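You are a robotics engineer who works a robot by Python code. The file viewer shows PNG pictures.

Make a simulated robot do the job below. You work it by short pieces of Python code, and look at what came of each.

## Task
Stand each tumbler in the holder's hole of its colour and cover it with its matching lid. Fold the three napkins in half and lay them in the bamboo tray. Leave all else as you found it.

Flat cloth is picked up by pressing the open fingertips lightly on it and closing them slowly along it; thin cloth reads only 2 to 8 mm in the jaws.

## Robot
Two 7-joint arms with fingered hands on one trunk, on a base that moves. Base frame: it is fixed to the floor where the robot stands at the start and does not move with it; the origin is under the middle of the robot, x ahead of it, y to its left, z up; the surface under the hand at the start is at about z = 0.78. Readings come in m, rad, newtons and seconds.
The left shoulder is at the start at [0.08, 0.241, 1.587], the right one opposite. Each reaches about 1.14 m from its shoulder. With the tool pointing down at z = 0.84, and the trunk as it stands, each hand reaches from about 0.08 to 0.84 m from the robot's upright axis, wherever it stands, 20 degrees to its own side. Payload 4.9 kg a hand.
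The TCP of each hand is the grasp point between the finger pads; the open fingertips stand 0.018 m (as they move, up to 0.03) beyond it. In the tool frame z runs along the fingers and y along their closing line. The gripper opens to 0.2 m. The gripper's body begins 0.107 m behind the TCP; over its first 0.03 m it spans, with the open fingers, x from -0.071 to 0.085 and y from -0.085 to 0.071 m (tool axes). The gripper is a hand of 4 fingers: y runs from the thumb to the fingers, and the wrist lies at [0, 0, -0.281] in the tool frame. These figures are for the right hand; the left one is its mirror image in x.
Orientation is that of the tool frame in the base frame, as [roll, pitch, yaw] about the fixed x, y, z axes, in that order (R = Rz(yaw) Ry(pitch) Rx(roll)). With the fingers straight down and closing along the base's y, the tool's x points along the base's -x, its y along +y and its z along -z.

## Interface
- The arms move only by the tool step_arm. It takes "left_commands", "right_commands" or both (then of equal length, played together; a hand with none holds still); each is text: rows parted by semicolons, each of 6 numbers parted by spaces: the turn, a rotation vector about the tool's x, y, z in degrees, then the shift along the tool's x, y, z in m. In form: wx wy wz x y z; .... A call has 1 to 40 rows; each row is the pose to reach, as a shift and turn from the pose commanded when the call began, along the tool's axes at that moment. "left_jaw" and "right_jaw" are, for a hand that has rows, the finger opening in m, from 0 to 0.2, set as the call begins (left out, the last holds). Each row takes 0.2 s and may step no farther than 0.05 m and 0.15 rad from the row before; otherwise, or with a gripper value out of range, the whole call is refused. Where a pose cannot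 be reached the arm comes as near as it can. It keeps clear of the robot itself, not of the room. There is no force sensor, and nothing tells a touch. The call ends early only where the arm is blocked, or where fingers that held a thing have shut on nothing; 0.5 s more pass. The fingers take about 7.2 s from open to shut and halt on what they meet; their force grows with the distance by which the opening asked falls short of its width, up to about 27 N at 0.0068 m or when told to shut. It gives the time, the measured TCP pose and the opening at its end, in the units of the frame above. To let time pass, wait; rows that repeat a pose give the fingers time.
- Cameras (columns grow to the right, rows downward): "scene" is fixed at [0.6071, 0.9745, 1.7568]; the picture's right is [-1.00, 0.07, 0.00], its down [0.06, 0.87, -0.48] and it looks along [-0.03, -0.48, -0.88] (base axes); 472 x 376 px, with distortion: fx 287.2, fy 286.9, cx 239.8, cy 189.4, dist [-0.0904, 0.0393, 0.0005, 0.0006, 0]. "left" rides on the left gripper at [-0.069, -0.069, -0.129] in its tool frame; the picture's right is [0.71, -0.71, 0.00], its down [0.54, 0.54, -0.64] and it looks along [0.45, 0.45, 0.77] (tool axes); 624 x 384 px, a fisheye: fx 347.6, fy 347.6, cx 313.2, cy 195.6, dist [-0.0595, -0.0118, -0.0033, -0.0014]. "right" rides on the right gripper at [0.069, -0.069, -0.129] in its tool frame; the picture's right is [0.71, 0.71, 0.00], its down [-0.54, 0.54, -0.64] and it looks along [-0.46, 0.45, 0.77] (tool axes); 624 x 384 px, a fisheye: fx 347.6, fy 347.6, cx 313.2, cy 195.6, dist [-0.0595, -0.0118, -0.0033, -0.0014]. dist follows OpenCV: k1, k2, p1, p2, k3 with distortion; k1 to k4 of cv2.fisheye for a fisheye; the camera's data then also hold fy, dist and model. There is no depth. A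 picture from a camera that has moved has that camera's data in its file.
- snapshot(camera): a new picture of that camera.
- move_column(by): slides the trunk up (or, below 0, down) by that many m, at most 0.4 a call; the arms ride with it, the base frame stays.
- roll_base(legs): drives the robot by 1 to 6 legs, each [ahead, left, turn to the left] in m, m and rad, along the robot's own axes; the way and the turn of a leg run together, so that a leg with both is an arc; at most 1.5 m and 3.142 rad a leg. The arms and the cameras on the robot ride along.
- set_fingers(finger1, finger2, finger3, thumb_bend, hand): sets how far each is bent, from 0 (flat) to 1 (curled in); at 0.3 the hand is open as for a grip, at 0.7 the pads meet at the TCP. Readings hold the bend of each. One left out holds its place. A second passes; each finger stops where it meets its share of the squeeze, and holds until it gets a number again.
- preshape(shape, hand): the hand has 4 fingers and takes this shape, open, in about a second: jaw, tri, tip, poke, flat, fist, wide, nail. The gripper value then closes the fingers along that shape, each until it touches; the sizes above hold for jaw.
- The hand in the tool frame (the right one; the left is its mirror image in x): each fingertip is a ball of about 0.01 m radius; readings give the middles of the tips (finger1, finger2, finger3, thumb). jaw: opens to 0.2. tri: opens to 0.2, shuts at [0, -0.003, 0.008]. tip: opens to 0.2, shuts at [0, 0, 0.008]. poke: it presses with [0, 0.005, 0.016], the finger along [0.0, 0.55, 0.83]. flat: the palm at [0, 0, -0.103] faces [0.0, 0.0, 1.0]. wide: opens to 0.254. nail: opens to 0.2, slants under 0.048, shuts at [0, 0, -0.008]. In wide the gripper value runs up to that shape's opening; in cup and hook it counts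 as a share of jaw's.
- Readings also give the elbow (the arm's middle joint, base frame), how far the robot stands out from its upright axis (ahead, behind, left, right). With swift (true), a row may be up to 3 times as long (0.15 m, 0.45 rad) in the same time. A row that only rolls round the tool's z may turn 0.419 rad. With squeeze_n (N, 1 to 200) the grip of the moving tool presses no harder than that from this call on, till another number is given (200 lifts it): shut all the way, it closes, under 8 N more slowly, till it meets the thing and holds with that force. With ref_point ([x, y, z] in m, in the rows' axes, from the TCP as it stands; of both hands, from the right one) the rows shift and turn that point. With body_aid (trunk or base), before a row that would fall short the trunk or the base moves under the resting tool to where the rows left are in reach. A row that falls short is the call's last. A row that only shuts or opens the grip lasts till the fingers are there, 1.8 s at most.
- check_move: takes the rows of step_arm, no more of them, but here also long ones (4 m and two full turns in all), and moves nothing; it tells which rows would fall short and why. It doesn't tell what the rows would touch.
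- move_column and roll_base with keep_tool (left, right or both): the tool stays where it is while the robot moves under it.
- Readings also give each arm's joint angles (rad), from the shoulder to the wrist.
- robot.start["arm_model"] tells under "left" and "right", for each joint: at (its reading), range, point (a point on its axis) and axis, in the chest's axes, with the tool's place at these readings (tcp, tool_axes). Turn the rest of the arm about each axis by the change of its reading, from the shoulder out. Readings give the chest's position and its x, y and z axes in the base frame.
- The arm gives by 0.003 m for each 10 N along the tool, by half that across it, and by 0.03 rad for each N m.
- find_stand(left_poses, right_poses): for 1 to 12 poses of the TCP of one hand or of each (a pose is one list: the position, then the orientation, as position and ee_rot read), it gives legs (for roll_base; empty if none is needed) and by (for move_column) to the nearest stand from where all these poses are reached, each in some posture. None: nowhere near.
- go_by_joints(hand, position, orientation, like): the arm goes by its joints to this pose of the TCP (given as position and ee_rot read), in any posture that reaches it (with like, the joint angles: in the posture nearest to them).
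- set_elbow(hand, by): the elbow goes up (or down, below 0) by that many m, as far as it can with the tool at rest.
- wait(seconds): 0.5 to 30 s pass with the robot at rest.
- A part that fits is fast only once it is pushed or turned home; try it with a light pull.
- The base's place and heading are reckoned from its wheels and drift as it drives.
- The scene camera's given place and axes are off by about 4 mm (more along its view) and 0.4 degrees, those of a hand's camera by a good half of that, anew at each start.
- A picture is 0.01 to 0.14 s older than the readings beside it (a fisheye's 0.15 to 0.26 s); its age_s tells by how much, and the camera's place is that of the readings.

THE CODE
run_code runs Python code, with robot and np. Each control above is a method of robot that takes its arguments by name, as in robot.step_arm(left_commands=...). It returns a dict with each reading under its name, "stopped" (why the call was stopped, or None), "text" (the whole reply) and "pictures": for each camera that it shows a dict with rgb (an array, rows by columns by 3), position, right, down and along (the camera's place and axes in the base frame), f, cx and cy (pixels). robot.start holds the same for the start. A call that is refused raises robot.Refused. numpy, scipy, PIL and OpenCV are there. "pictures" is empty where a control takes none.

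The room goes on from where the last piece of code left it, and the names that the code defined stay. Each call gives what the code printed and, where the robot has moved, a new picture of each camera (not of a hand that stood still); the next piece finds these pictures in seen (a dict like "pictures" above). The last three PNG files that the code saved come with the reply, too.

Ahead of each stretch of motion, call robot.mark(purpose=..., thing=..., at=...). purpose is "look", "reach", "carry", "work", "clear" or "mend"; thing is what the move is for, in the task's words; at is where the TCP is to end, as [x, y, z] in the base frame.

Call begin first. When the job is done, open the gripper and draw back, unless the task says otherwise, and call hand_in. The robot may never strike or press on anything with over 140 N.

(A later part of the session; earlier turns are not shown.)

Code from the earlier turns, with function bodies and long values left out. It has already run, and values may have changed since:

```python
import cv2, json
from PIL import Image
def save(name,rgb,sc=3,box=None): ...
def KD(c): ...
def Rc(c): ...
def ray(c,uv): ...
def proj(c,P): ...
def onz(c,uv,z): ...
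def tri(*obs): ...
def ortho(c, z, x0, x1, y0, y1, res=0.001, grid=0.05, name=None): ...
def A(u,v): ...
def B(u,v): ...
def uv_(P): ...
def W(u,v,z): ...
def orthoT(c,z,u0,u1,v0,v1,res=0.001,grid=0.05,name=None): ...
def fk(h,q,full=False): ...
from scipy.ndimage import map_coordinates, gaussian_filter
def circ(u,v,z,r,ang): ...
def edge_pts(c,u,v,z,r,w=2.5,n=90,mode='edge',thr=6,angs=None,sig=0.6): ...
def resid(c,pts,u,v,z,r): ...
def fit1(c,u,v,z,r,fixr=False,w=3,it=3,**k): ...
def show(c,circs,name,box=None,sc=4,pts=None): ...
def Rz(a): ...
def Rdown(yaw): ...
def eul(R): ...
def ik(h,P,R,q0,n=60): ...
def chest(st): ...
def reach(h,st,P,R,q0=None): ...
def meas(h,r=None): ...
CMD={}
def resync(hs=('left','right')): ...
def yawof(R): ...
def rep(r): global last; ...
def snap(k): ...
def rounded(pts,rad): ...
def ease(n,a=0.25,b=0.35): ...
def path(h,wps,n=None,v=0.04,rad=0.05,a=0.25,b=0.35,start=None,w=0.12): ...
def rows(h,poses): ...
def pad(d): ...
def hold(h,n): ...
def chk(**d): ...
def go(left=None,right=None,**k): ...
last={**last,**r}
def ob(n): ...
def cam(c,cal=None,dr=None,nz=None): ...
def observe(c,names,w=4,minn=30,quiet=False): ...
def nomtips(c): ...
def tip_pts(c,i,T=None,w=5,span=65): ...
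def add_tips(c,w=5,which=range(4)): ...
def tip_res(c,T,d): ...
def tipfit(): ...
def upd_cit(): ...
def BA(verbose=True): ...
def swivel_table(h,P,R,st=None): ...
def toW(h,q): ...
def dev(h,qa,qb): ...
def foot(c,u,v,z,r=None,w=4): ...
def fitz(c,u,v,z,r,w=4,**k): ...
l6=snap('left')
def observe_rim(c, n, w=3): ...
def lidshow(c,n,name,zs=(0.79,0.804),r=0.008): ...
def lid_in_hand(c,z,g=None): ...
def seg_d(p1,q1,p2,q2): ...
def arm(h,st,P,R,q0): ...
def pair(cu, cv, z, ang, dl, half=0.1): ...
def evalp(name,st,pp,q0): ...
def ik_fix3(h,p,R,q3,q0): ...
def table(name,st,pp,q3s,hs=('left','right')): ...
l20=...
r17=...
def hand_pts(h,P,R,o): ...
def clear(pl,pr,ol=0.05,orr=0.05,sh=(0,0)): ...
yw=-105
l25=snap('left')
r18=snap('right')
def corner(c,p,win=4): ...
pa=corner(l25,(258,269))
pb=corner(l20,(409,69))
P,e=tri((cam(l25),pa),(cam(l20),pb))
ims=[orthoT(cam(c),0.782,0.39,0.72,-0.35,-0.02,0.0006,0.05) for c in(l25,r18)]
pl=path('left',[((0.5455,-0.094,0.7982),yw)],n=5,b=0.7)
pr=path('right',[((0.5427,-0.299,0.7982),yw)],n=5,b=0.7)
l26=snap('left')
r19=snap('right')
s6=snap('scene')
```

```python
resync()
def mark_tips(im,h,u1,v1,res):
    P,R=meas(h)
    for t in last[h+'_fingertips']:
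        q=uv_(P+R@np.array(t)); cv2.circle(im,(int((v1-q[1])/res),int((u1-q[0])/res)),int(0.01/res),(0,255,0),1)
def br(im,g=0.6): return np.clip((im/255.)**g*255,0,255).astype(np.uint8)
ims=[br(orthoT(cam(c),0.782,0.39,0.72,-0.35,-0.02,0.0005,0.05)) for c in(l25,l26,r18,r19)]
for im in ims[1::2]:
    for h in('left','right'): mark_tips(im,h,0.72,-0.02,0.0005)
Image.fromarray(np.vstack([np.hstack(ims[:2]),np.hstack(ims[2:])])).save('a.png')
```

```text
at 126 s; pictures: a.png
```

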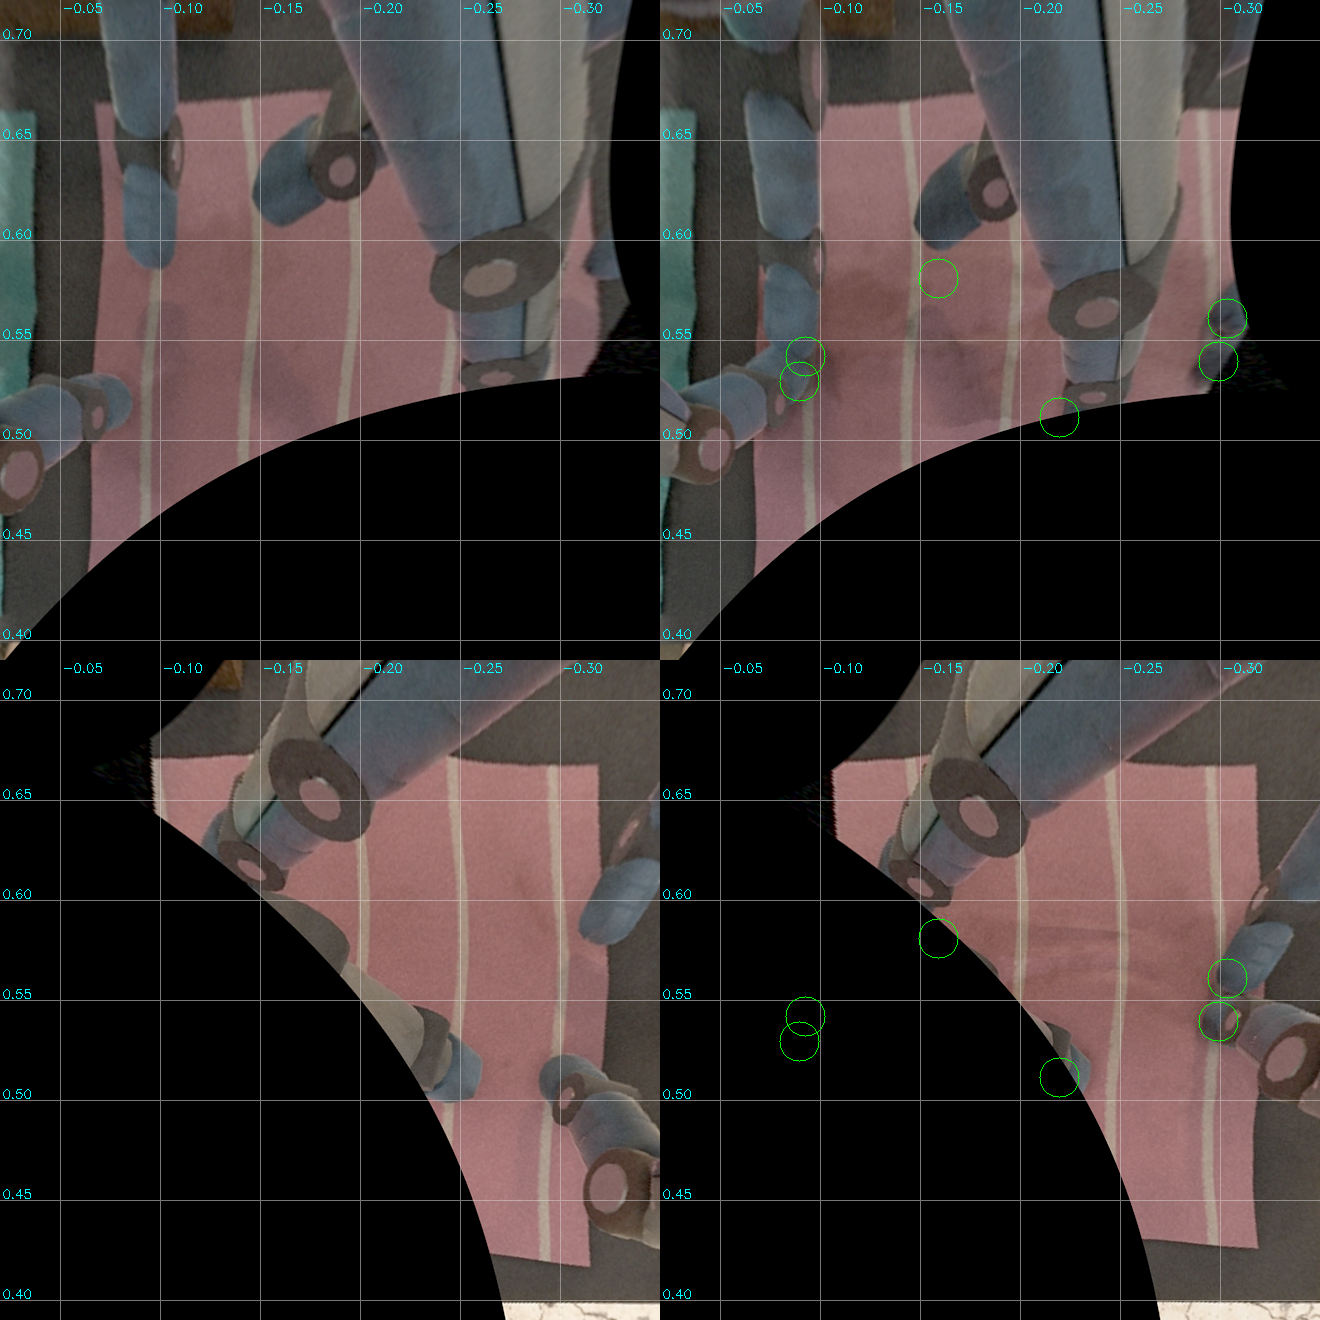

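```python
q=robot.snapshot(camera='left'); print(q['text'])
save('a.png',br(q['pictures']['left']['rgb']),5,(220,60,460,260)); save('b.png',br(r19['rgb']),5,(220,20,500,260))
```

```text
taken
at 126 s; pictures: a.png, b.png
```

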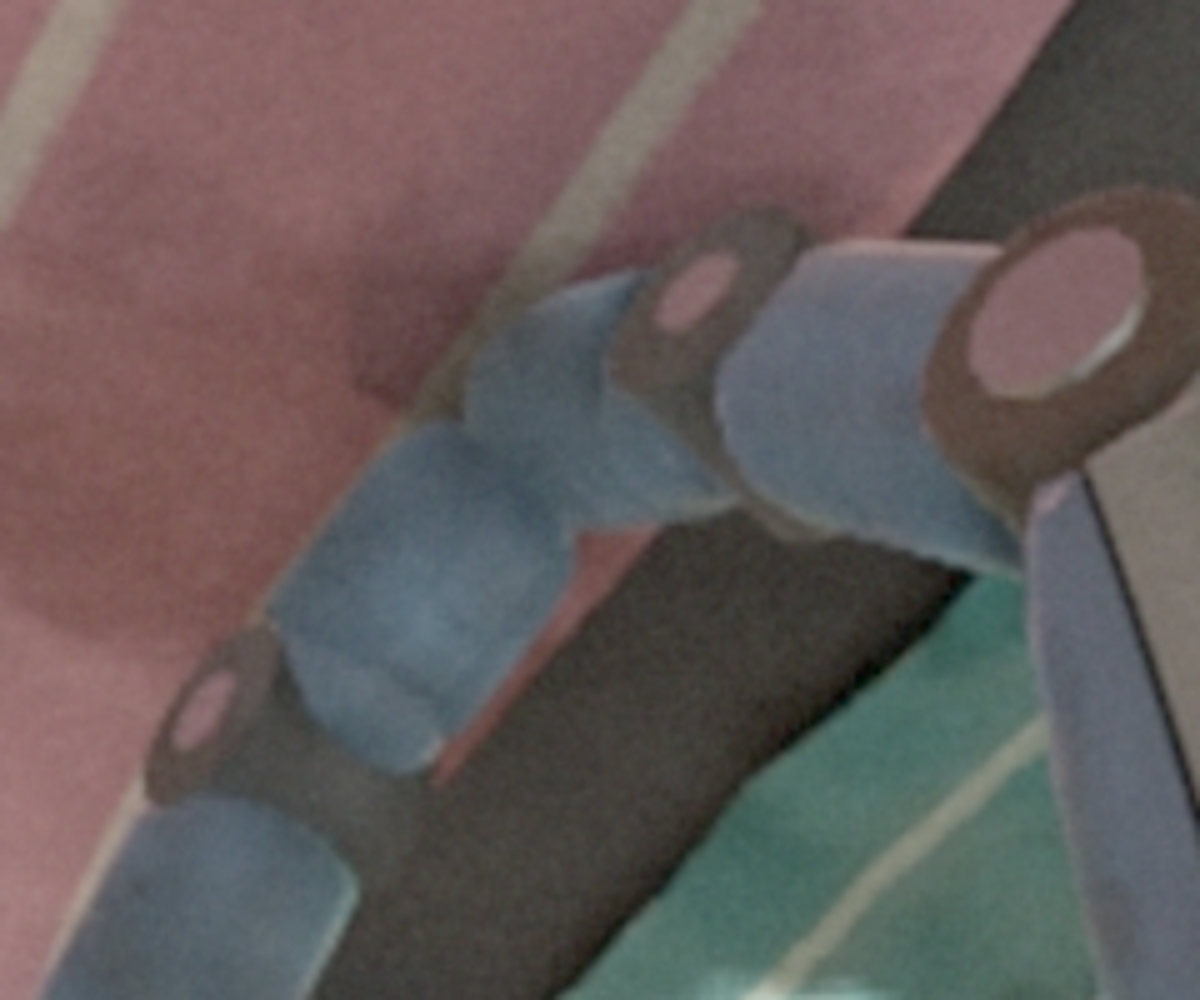

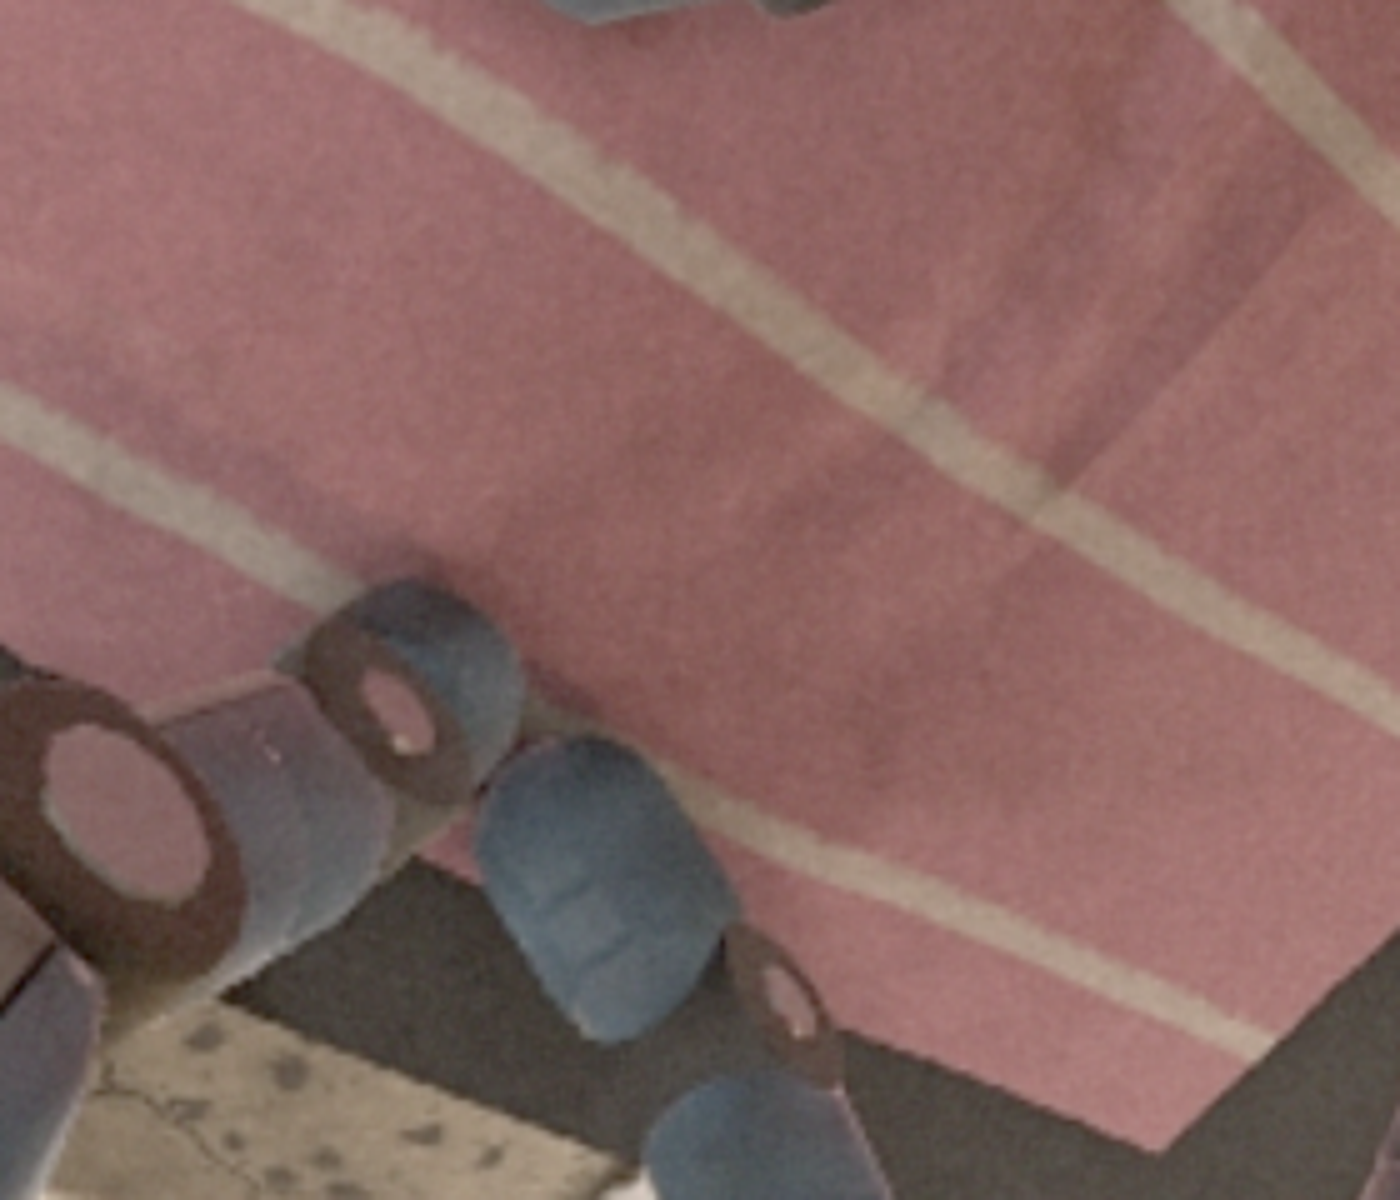

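```python
robot.mark(purpose='mend',thing='purple napkin',at=[float(x) for x in W(0.547,-0.296,0.799)])
pl=path('left',[((0.546,-0.097,0.81),yw)],n=3); pr=path('right',[((0.547,-0.297,0.81),yw)],n=3)
r=go(left=pl,right=pr)
pl=hold('left',1); pr=hold('right',1)
r=go(left=hold('left',12),right=hold('right',12),left_jaw=0.1,right_jaw=0.1,squeeze_n=200); print(last['left_fingertips'],last['right_fingertips'],last['left_bend'])
l27=snap('left'); r20=snap('right'); s7=snap('scene')
def napview(cs,name,u0=0.39,u1=0.72,v0=-0.35,v1=-0.02,res=0.0006,z=0.782):
    ims=[br(orthoT(cam(c),z,u0,u1,v0,v1,res,0.05)) for c in cs]
    for im in ims:
        for h in('left','right'): mark_tips(im,h,u1,v1,res)
    Image.fromarray(np.hstack(ims)).save(name)
napview((l27,r20,s7),'a.png')
```

```text
t 127.1 stopped: None | base [0.0769, 0.0757, 0.286] chest z 1.481
  left [ 0.5461 -0.0969  0.8102] err [0.1 0.1 0.2] yaw -105.2 z-ax [ 0.001 -0.002 -1.   ] open 0.0 elbow [0.55 0.3  1.24] q [0.126, 1.025, -1.946, 1.609, 0.976, -1.271, 1.424]
  right [ 0.5469 -0.2965  0.8083] err [-0.1  0.5 -1.7] yaw -105.1 z-ax [ 0.001  0.004 -1.   ] open 0.0019 elbow [ 0.29 -0.57  1.27] q [1.347, 1.136, -2.257, 1.965, 0.852, -1.189, 1.175]
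t 130.4 stopped: None | base [0.0769, 0.0757, 0.286] chest z 1.481
  left [ 0.546  -0.0969  0.8102] err [-0.   0.1  0.2] yaw -105.2 z-ax [ 0.001 -0.002 -1.   ] open 0.1007 elbow [0.55 0.3  1.24] q [0.126, 1.025, -1.946, 1.609, 0.976, -1.271, 1.424]
  right [ 0.5468 -0.2966  0.8082] err [-0.2  0.4 -1.8] yaw -105.1 z-ax [ 0.001  0.004 -1.   ] open 0.0992 elbow [ 0.29 -0.57  1.27] q [1.347, 1.136, -2.257, 1.965, 0.852, -1.189, 1.175]
[[-0.1461, 0.0008, -0.0129], [-0.0001, 0.0596, 0.0087], [0.1463, 0.0003, -0.0131], [-0.0006, -0.0599, 0.0086]] [[0.1461, 0.0001, -0.0135], [0.0001, 0.0599, 0.0082], [-0.1468, -0.0005, -0.0135], [0.0005, -0.06, 0.0073]] [0.0, 0.5, 0.0, 0.5]
at 130 s; pictures: scene, right, left, a.png
```

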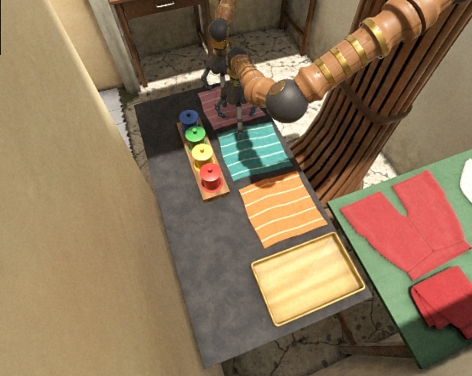

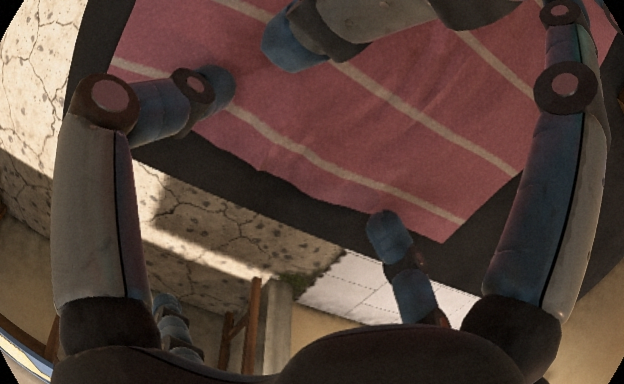

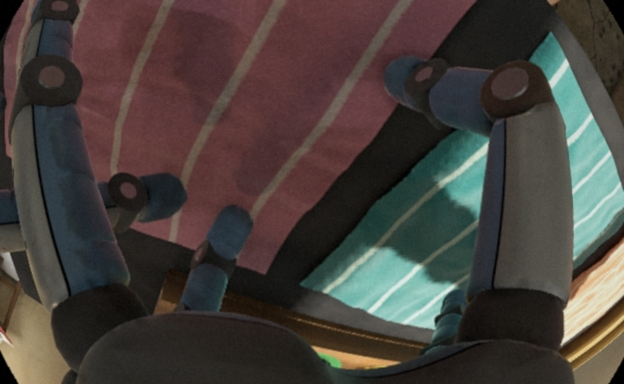

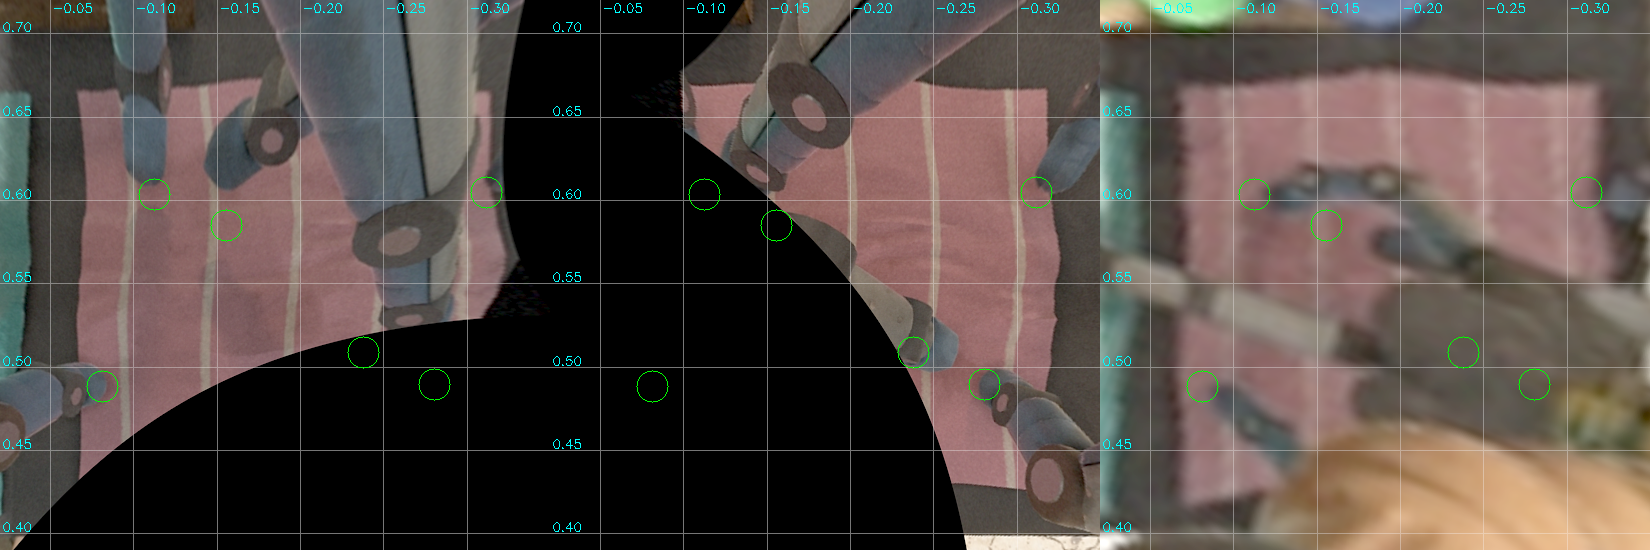

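```python
CMD['right']=(W(0.547,-0.2967,0.8083),CMD['right'][1])
pl=path('left',[((0.544,-0.098,0.7965),yw)],n=4,b=0.7); pr=path('right',[((0.547,-0.295,0.7985),yw)],n=4,b=0.7)
r=go(left=pl,right=pr); l28=snap('left'); r21=snap('right')
def jaws(o,n=1,**k):
    r=robot.step_arm(left_commands=rows('left',hold('left',n)),right_commands=rows('right',hold('right',n)),left_jaw=o,right_jaw=o,**k)
    global last; last={**last,**r}
    print('jaw',round(o,3),'t',r['clock'],r['stopped'],*['| %s z%.4f o%.4f f2 %s th %s'%(h[0],r[h+'_position'][2],r[h+'_opening'],r[h+'_fingertips'][1][1:],r[h+'_fingertips'][3][1:]) for h in('left','right')]); return r
for o in(0.094,0.088,0.082,0.076,0.07):
    r=jaws(o)
    if r['stopped']: resync(); break
l29=snap('left'); r22=snap('right')
def napview(cs,name,u0=0.39,u1=0.72,v0=-0.35,v1=-0.02,res=0.0006,z=0.782,cols=3):
    ims=[br(orthoT(cam(c),z,u0,u1,v0,v1,res,0.05)) for c in cs]
    for im in ims:
        for h in('left','right'): mark_tips(im,h,u1,v1,res)
    Image.fromarray(np.vstack([np.hstack(ims[i:i+cols]) for i in range(0,len(ims),cols)])).save(name)
napview((l28,l29,r21,r22),'a.png',cols=2)
```

```text
t 131.7 stopped: None | base [0.0769, 0.0757, 0.286] chest z 1.4812
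  left [ 0.544  -0.0976  0.7991] err [-0.   0.4  2.6] yaw -105.3 z-ax [ 0.002 -0.    -1.   ] open 0.1012 elbow [0.55 0.29 1.23] q [0.117, 1.009, -1.948, 1.583, 0.967, -1.258, 1.414]
  right [ 0.5471 -0.2943  0.7998] err [0.1 0.7 1.3] yaw -105.2 z-ax [ 0.004  0.002 -1.   ] open 0.0995 elbow [ 0.29 -0.57  1.26] q [1.344, 1.122, -2.264, 1.948, 0.838, -1.18, 1.176]
jaw 0.094 t 133.0 stopped in row 1 (right hand): the held thing left the tool; the commanded pose is now the measured one | l z0.7989 o0.0931 f2 [0.0559, 0.0088] th [-0.0571, 0.0086] | r z0.7993 o0.0931 f2 [0.0562, 0.0078] th [-0.056, 0.0078]
at 133 s; pictures: scene, right, left, a.png
```

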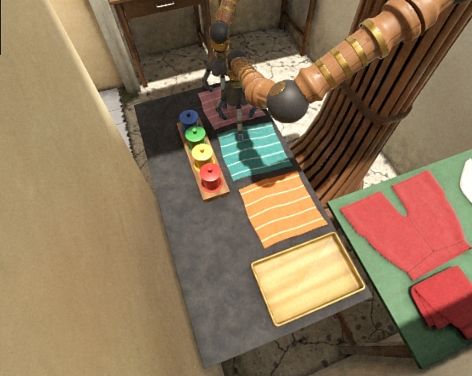

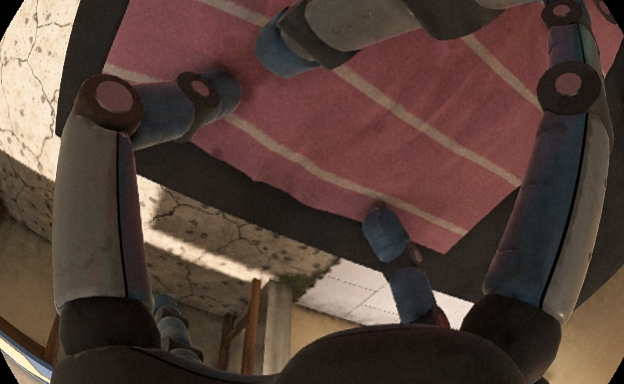

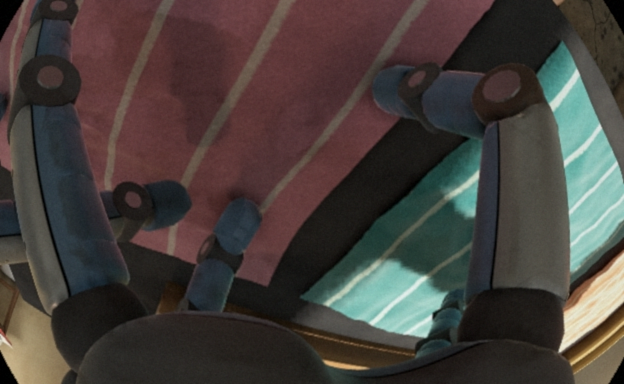

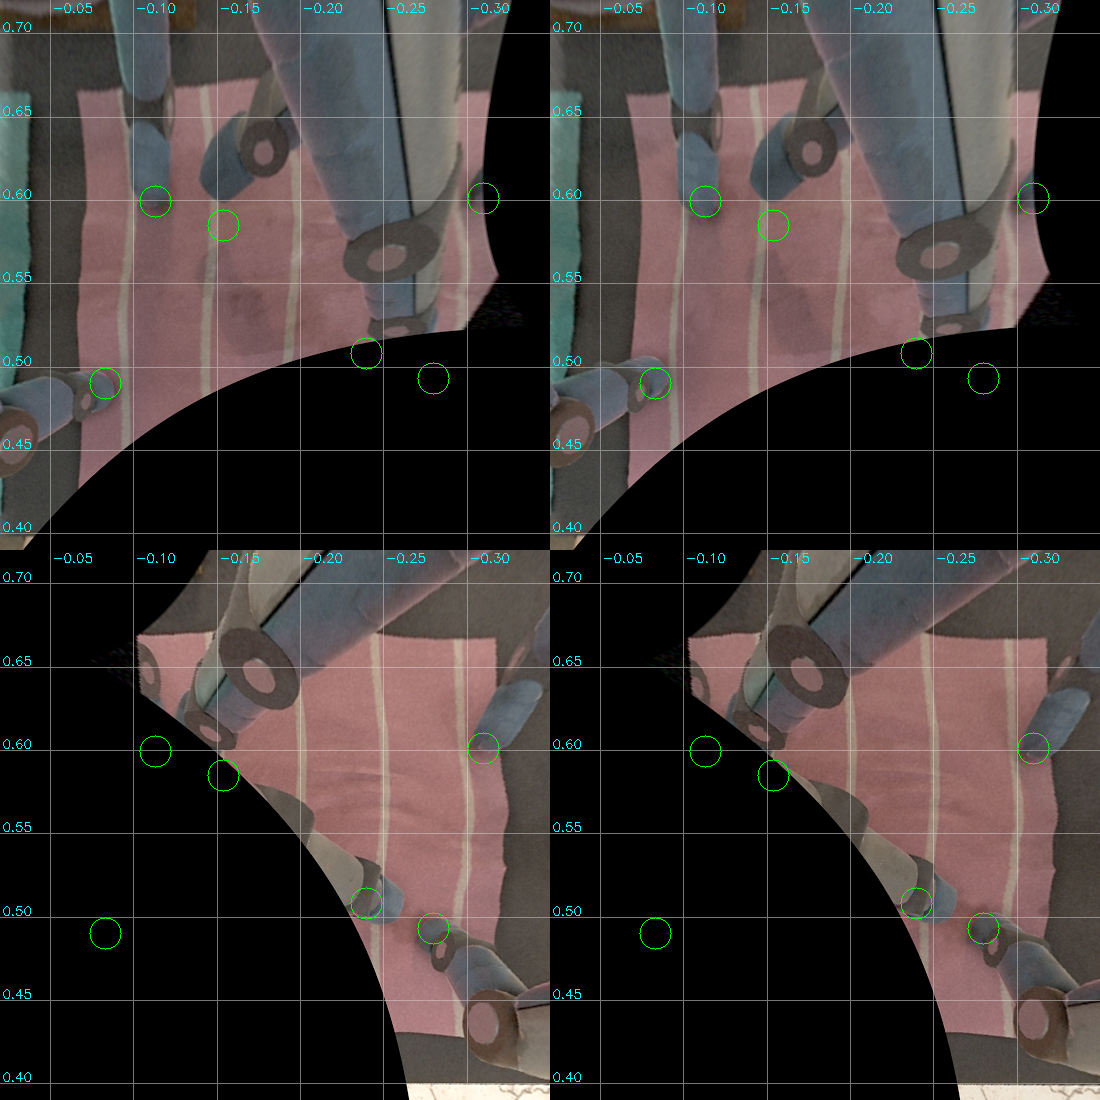

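```python
print(r['text'][-700:])
def edge_u(c,v,u0,z=0.782,w=0.012):
    us=np.arange(u0-w,u0+w,0.0002); prof=0
    for dv in np.linspace(-0.004,0.004,9):
        p=proj(cam(c),np.array([W(u,v+dv,z) for u in us])); prof=prof+np.stack([map_coordinates(c['rgb'][...,k].astype(float),[p[:,1],p[:,0]],order=1) for k in range(3)],1)
    g=np.linalg.norm(prof[8:]-prof[:-8],axis=1); return round(float(us[4+np.argmax(g)]),4)
for n,c in(('l25',l25),('l26',l26),('l27',l27),('l28',l28),('l29',l29)): print(n,edge_u(c,-0.076,0.666),edge_u(c,-0.135,0.668))
for n,c in(('r18',r18),('r19',r19),('r20',r20),('r21',r21),('r22',r22)): print(n,edge_u(c,-0.305,0.666),edge_u(c,-0.27,0.666),edge_u(c,-0.28,0.425))
```

```text
ips: [[0.1461, 0.0001, -0.0135], [-0.0003, 0.0562, 0.0078], [-0.1468, -0.0005, -0.0135], [0.0004, -0.056, 0.0078]]
right_joint angles: [1.344, 1.122, -2.264, 1.946, 0.84, -1.18, 1.173]
right_elbow: [0.44, -0.461, 1.263]
left joints allow a turn about the tool's z of: [4.712, -2.269]
right joints allow a turn about the tool's z of: [2.443, -4.538]
trunk travel left (down, up): [-0.499, 0.341]
robot x, y, heading: [0.0769, 0.0757, 0.286]
stands out: [0.55, 0.3, 0.32, 0.7]
chest position: [0.0821, 0.0728, 1.4811]
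chest axes: [[0.96, 0.28, -0.0033], [-0.28, 0.96, 0.002], [0.0038, -0.001, 1.0]]
stopped in row 1 (right hand): the held thing left the tool; the commanded pose is now the measured one
l25 0.668 0.67
l26 0.6708 0.6684
l27 0.6654 0.668
l28 0.6652 0.668
l29 0.663 0.6678
r18 0.6672 0.6682 0.4216
r19 0.6672 0.6676 0.4294
r20 0.6664 0.667 0.4292
r21 0.6668 0.6674 0.4298
r22 0.6668 0.6672 0.4296
at 133 s; pictures: none, as the robot has not moved
```

```python
resync()
def press(dz=0.0038,zc=0.7993):
    return {h:[(np.r_[CMD[h][0][:2],zc-dz],CMD[h][1])] for h in('left','right')}
p=press(); r=go(left=p['left']*2,right=p['right']*2)
r=jaws(0.055,1)
if r['stopped']: resync()
l30=snap('left'); r23=snap('right')
for n,c in(('l29',l29),('l30',l30)): print(n,edge_u(c,-0.076,0.655,w=0.02),edge_u(c,-0.135,0.66,w=0.02))
for n,c in(('r22',r22),('r23',r23)): print(n,edge_u(c,-0.305,0.655,w=0.02),edge_u(c,-0.27,0.655,w=0.02),edge_u(c,-0.28,0.44,w=0.02))
napview((l29,l30,r22,r23),'a.png',cols=2)
```

```text
t 133.9 stopped: None | base [0.0768, 0.0757, 0.286] chest z 1.4813
  left [ 0.5446 -0.0986  0.7989] err [-0.6  0.1  3.4] yaw -105.3 z-ax [-0.002 -0.002 -1.   ] open 0.0956 elbow [0.55 0.29 1.23] q [0.115, 1.005, -1.944, 1.574, 0.972, -1.257, 1.405]
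  right [ 0.5467 -0.2946  0.7989] err [-0.1  0.3  3.4] yaw -105.0 z-ax [ 0.002  0.002 -1.   ] open 0.0941 elbow [ 0.29 -0.57  1.26] q [1.342, 1.121, -2.264, 1.941, 0.841, -1.18, 1.169]
jaw 0.055 t 135.5 stopped in row 1 (left hand): the held thing left the tool; the commanded pose is now the measured one | l z0.7967 o0.0569 f2 [0.0319, 0.0062] th [-0.0329, 0.0054] | r z0.7997 o0.0488 f2 [0.0101, -0.0068] th [-0.0151, -0.0034]
l29 0.663 0.6678
l30 0.658 0.6618
r22 0.6668 0.6672 0.4296
r23 0.6564 0.6592 0.439
at 136 s; pictures: scene, right, left, a.png
```

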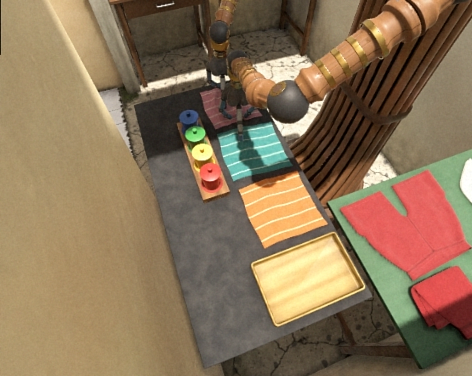

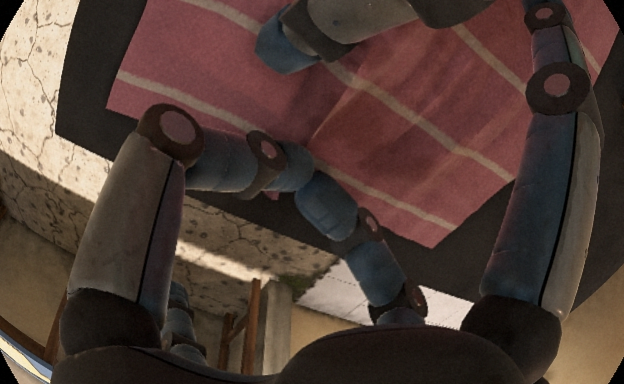

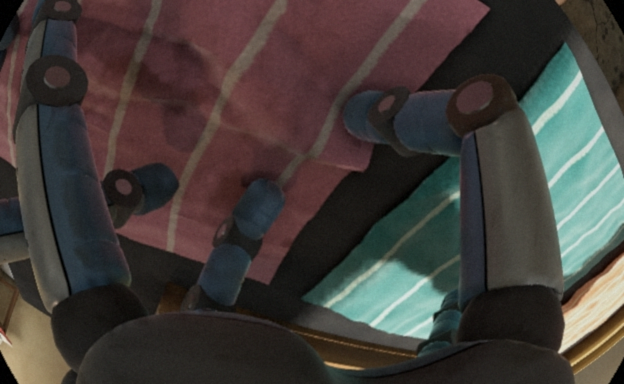

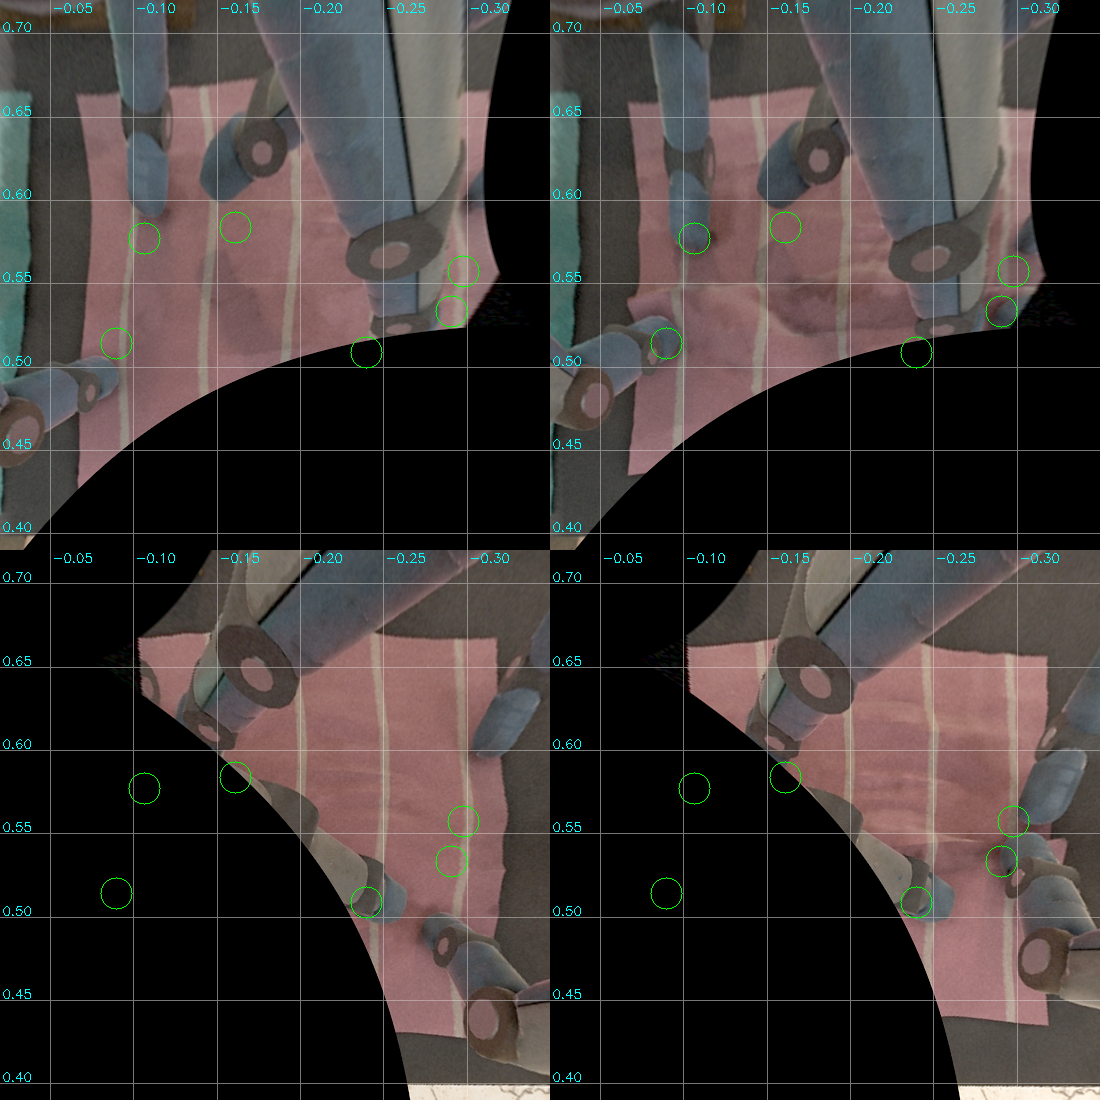

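```python
p=press(0.0028); r=go(left=p['left']*12,left_jaw=0.0,squeeze_n=7); print(last['left_fingertips'],last['left_bend'],last['right_fingertips'])
if r['stopped']: resync()
l31=snap('left'); r24=snap('right')
for n,c in(('l30',l30),('l31',l31)): print(n,edge_u(c,-0.076,0.645,w=0.02),edge_u(c,-0.135,0.65,w=0.02))
save('a.png',br(l31['rgb']),3.6,(140,0,540,300)); save('b.png',br(r24['rgb']),3.6,(100,0,500,300))
```

```text
t 143.6 stopped: None | base [0.0769, 0.0757, 0.286] chest z 1.481
  left [ 0.5456 -0.0988  0.7994] err [-0.1 -0.1  2.9] yaw -105.2 z-ax [ 0.003 -0.003 -1.   ] open 0.0552 elbow [0.55 0.29 1.23] q [0.117, 1.007, -1.944, 1.58, 0.965, -1.258, 1.412]
  right [ 0.5475 -0.2945  0.8003] err [-0.   0.5  0.6] yaw -105.1 z-ax [ 0.003  0.003 -1.   ] open 0.0562 elbow [ 0.29 -0.57  1.26] q [1.342, 1.122, -2.26, 1.944, 0.845, -1.182, 1.171]
[[-0.1461, 0.0008, -0.0129], [0.0003, 0.0379, 0.0083], [0.1463, 0.0003, -0.0131], [-0.0005, -0.0371, 0.0074]] [0.0, 0.59, 0.0, 0.59] [[0.1463, -0.0009, -0.0133], [0.0001, 0.0368, 0.0073], [-0.1459, -0.0004, -0.013], [-0.0003, -0.0366, 0.0084]]
l30 0.658 0.6618
l31 0.6642 0.6672
at 144 s; pictures: scene, right, left, a.png, b.png
```

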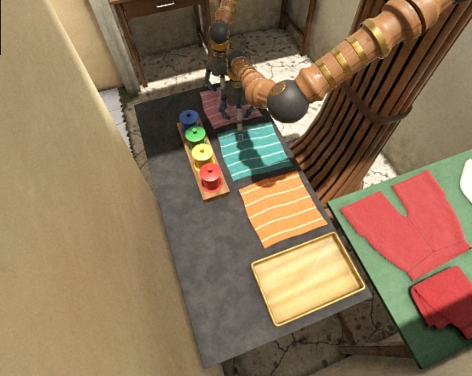

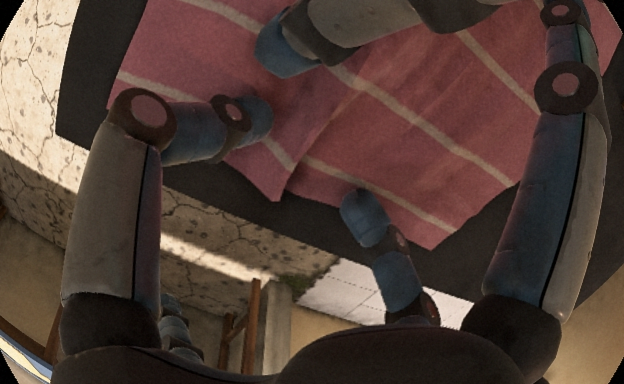

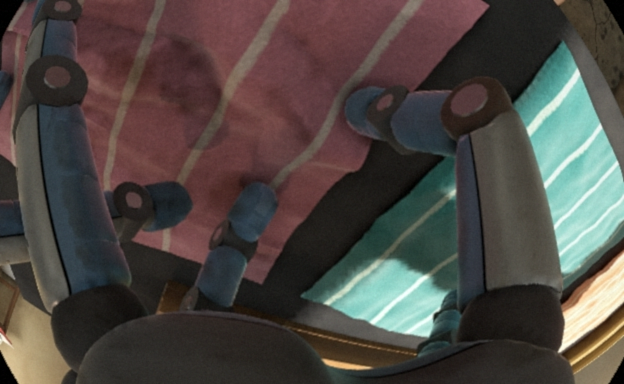

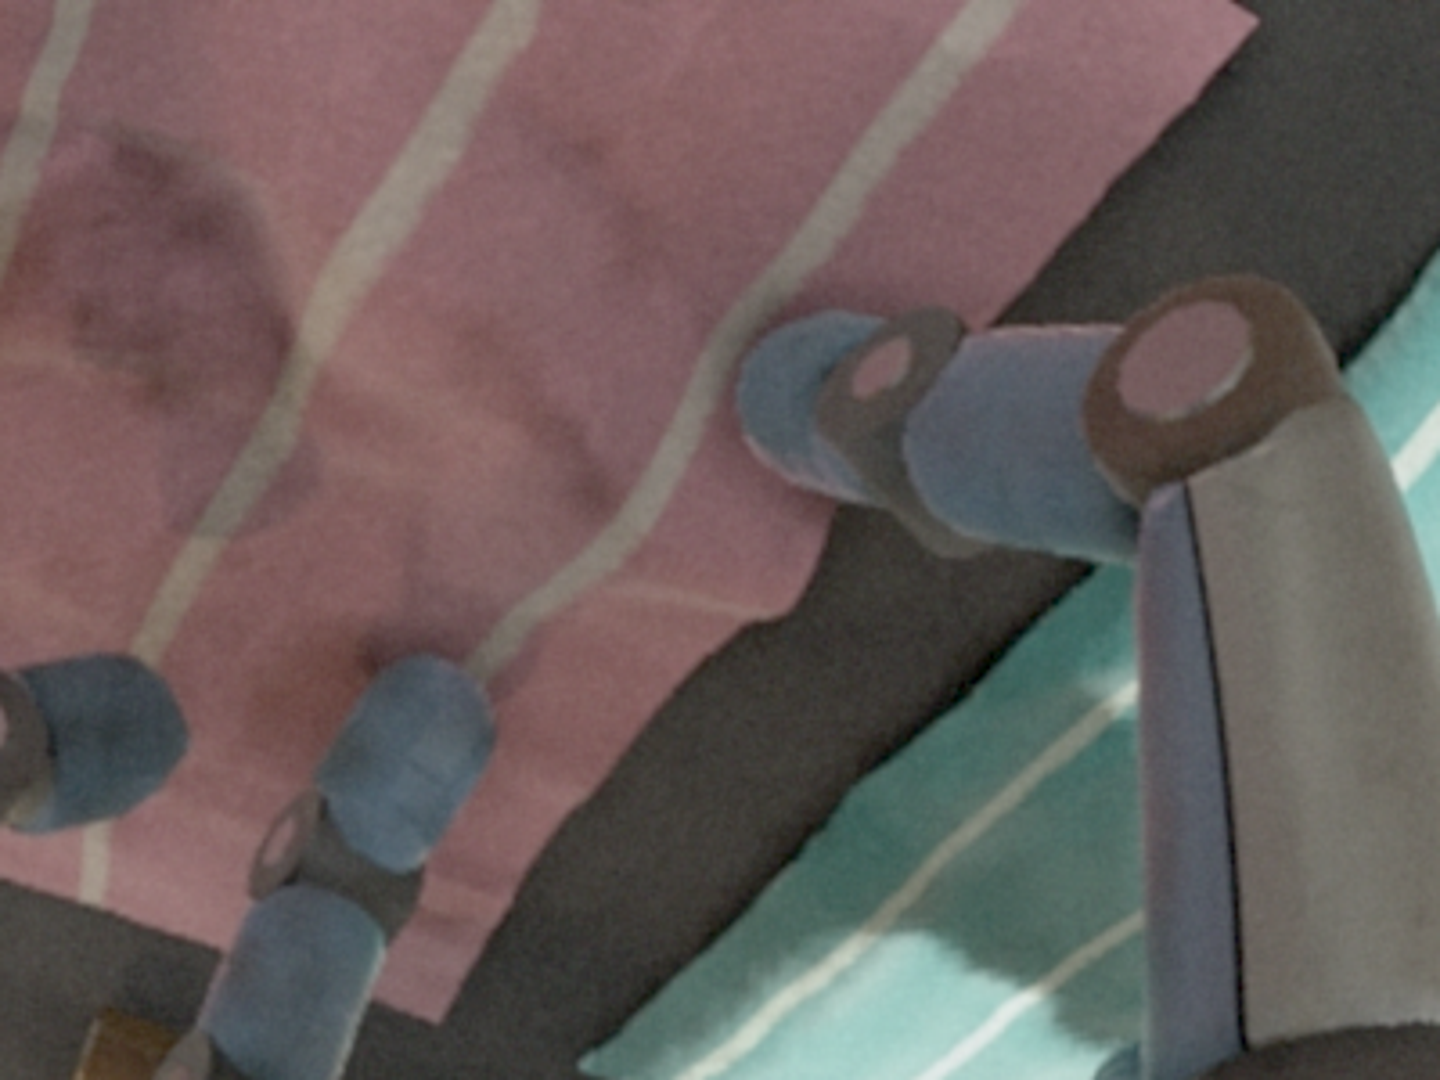

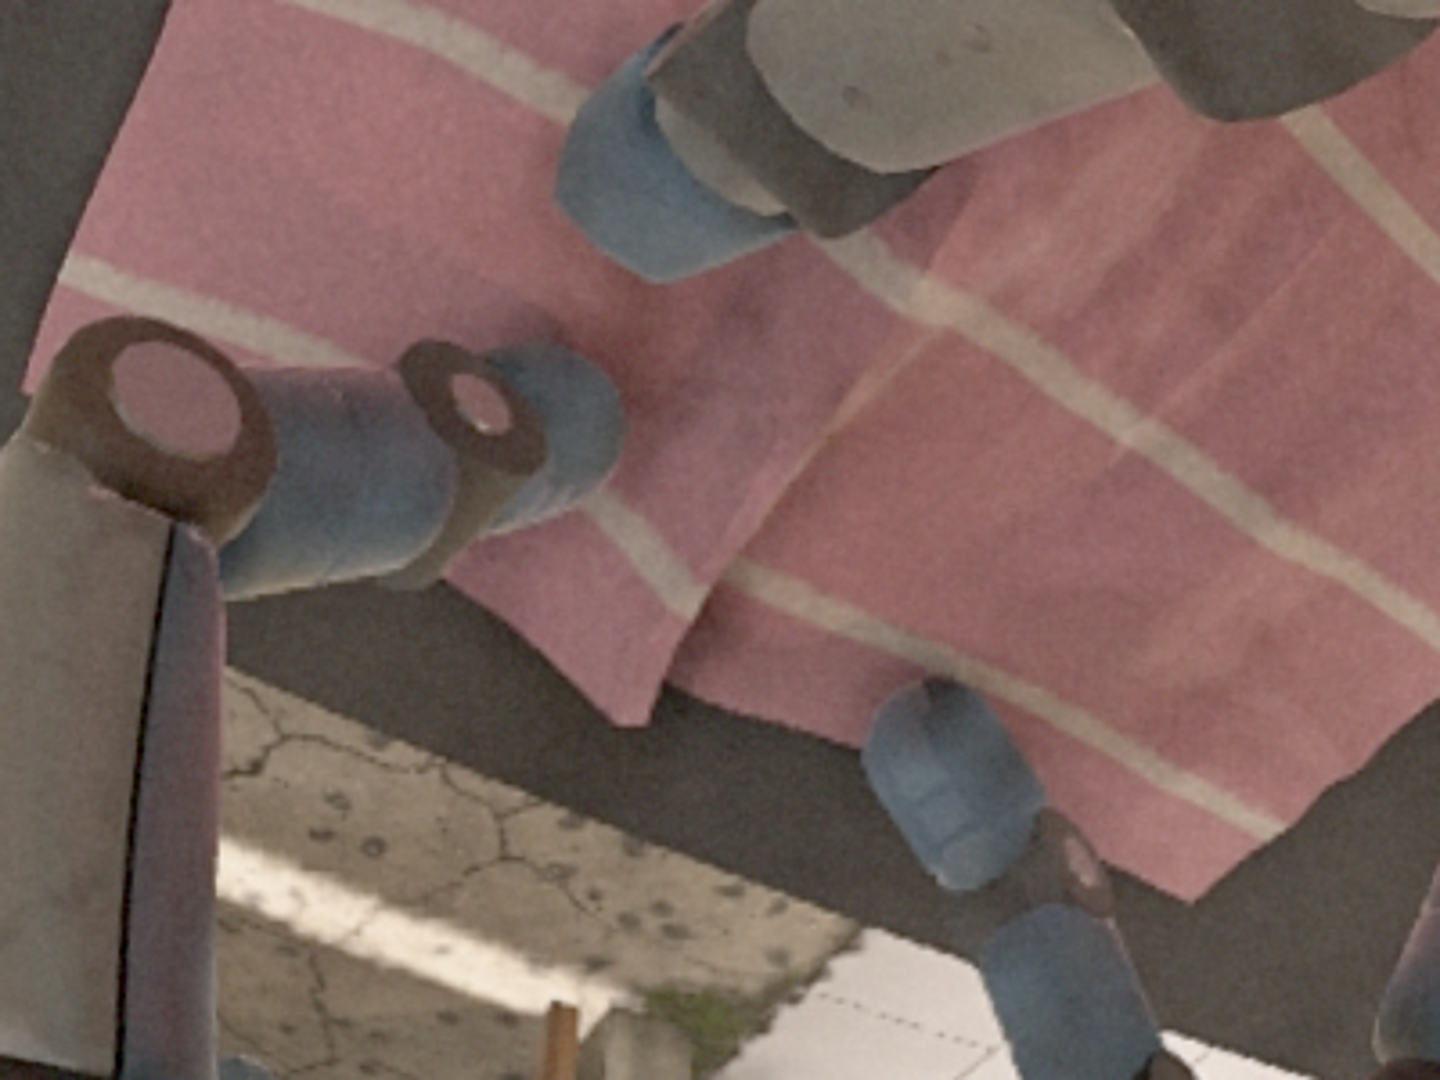

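```python
r=go(left=hold('left',12),right=hold('right',12),left_jaw=0.0,right_jaw=0.0,squeeze_n=14); print(last['left_fingertips'],last['left_bend'],last['right_fingertips'],last['right_bend'])
if r['stopped']: resync()
l32=snap('left'); r25=snap('right')
save('a.png',br(l32['rgb']),3.6,(140,0,540,300)); save('b.png',br(r25['rgb']),3.6,(100,0,500,300))
```

```text
t 148.7 stopped: None | base [0.0769, 0.0757, 0.286] chest z 1.4811
  left [ 0.5457 -0.0988  0.7995] err [-0.  -0.1  3. ] yaw -105.2 z-ax [ 0.001 -0.002 -1.   ] open 0.0548 elbow [0.55 0.29 1.23] q [0.117, 1.007, -1.944, 1.578, 0.969, -1.258, 1.41]
  right [ 0.5481 -0.2947  0.8018] err [0.6 0.3 2.1] yaw -105.1 z-ax [ 0.004  0.002 -1.   ] open 0.0 elbow [ 0.29 -0.57  1.26] q [1.342, 1.124, -2.258, 1.948, 0.843, -1.183, 1.171]
[[-0.1461, 0.0008, -0.0129], [0.0003, 0.0379, 0.0083], [0.1463, 0.0003, -0.0131], [-0.0005, -0.0371, 0.0074]] [0.0, 0.59, 0.0, 0.59] [[0.1163, 0.0003, 0.006], [0.0009, 0.0038, 0.0107], [-0.1156, -0.0005, 0.006], [-0.0007, -0.0088, 0.0096]] [0.26, 0.69, 0.26, 0.7]
at 149 s; pictures: scene, right, a.png, b.png
```

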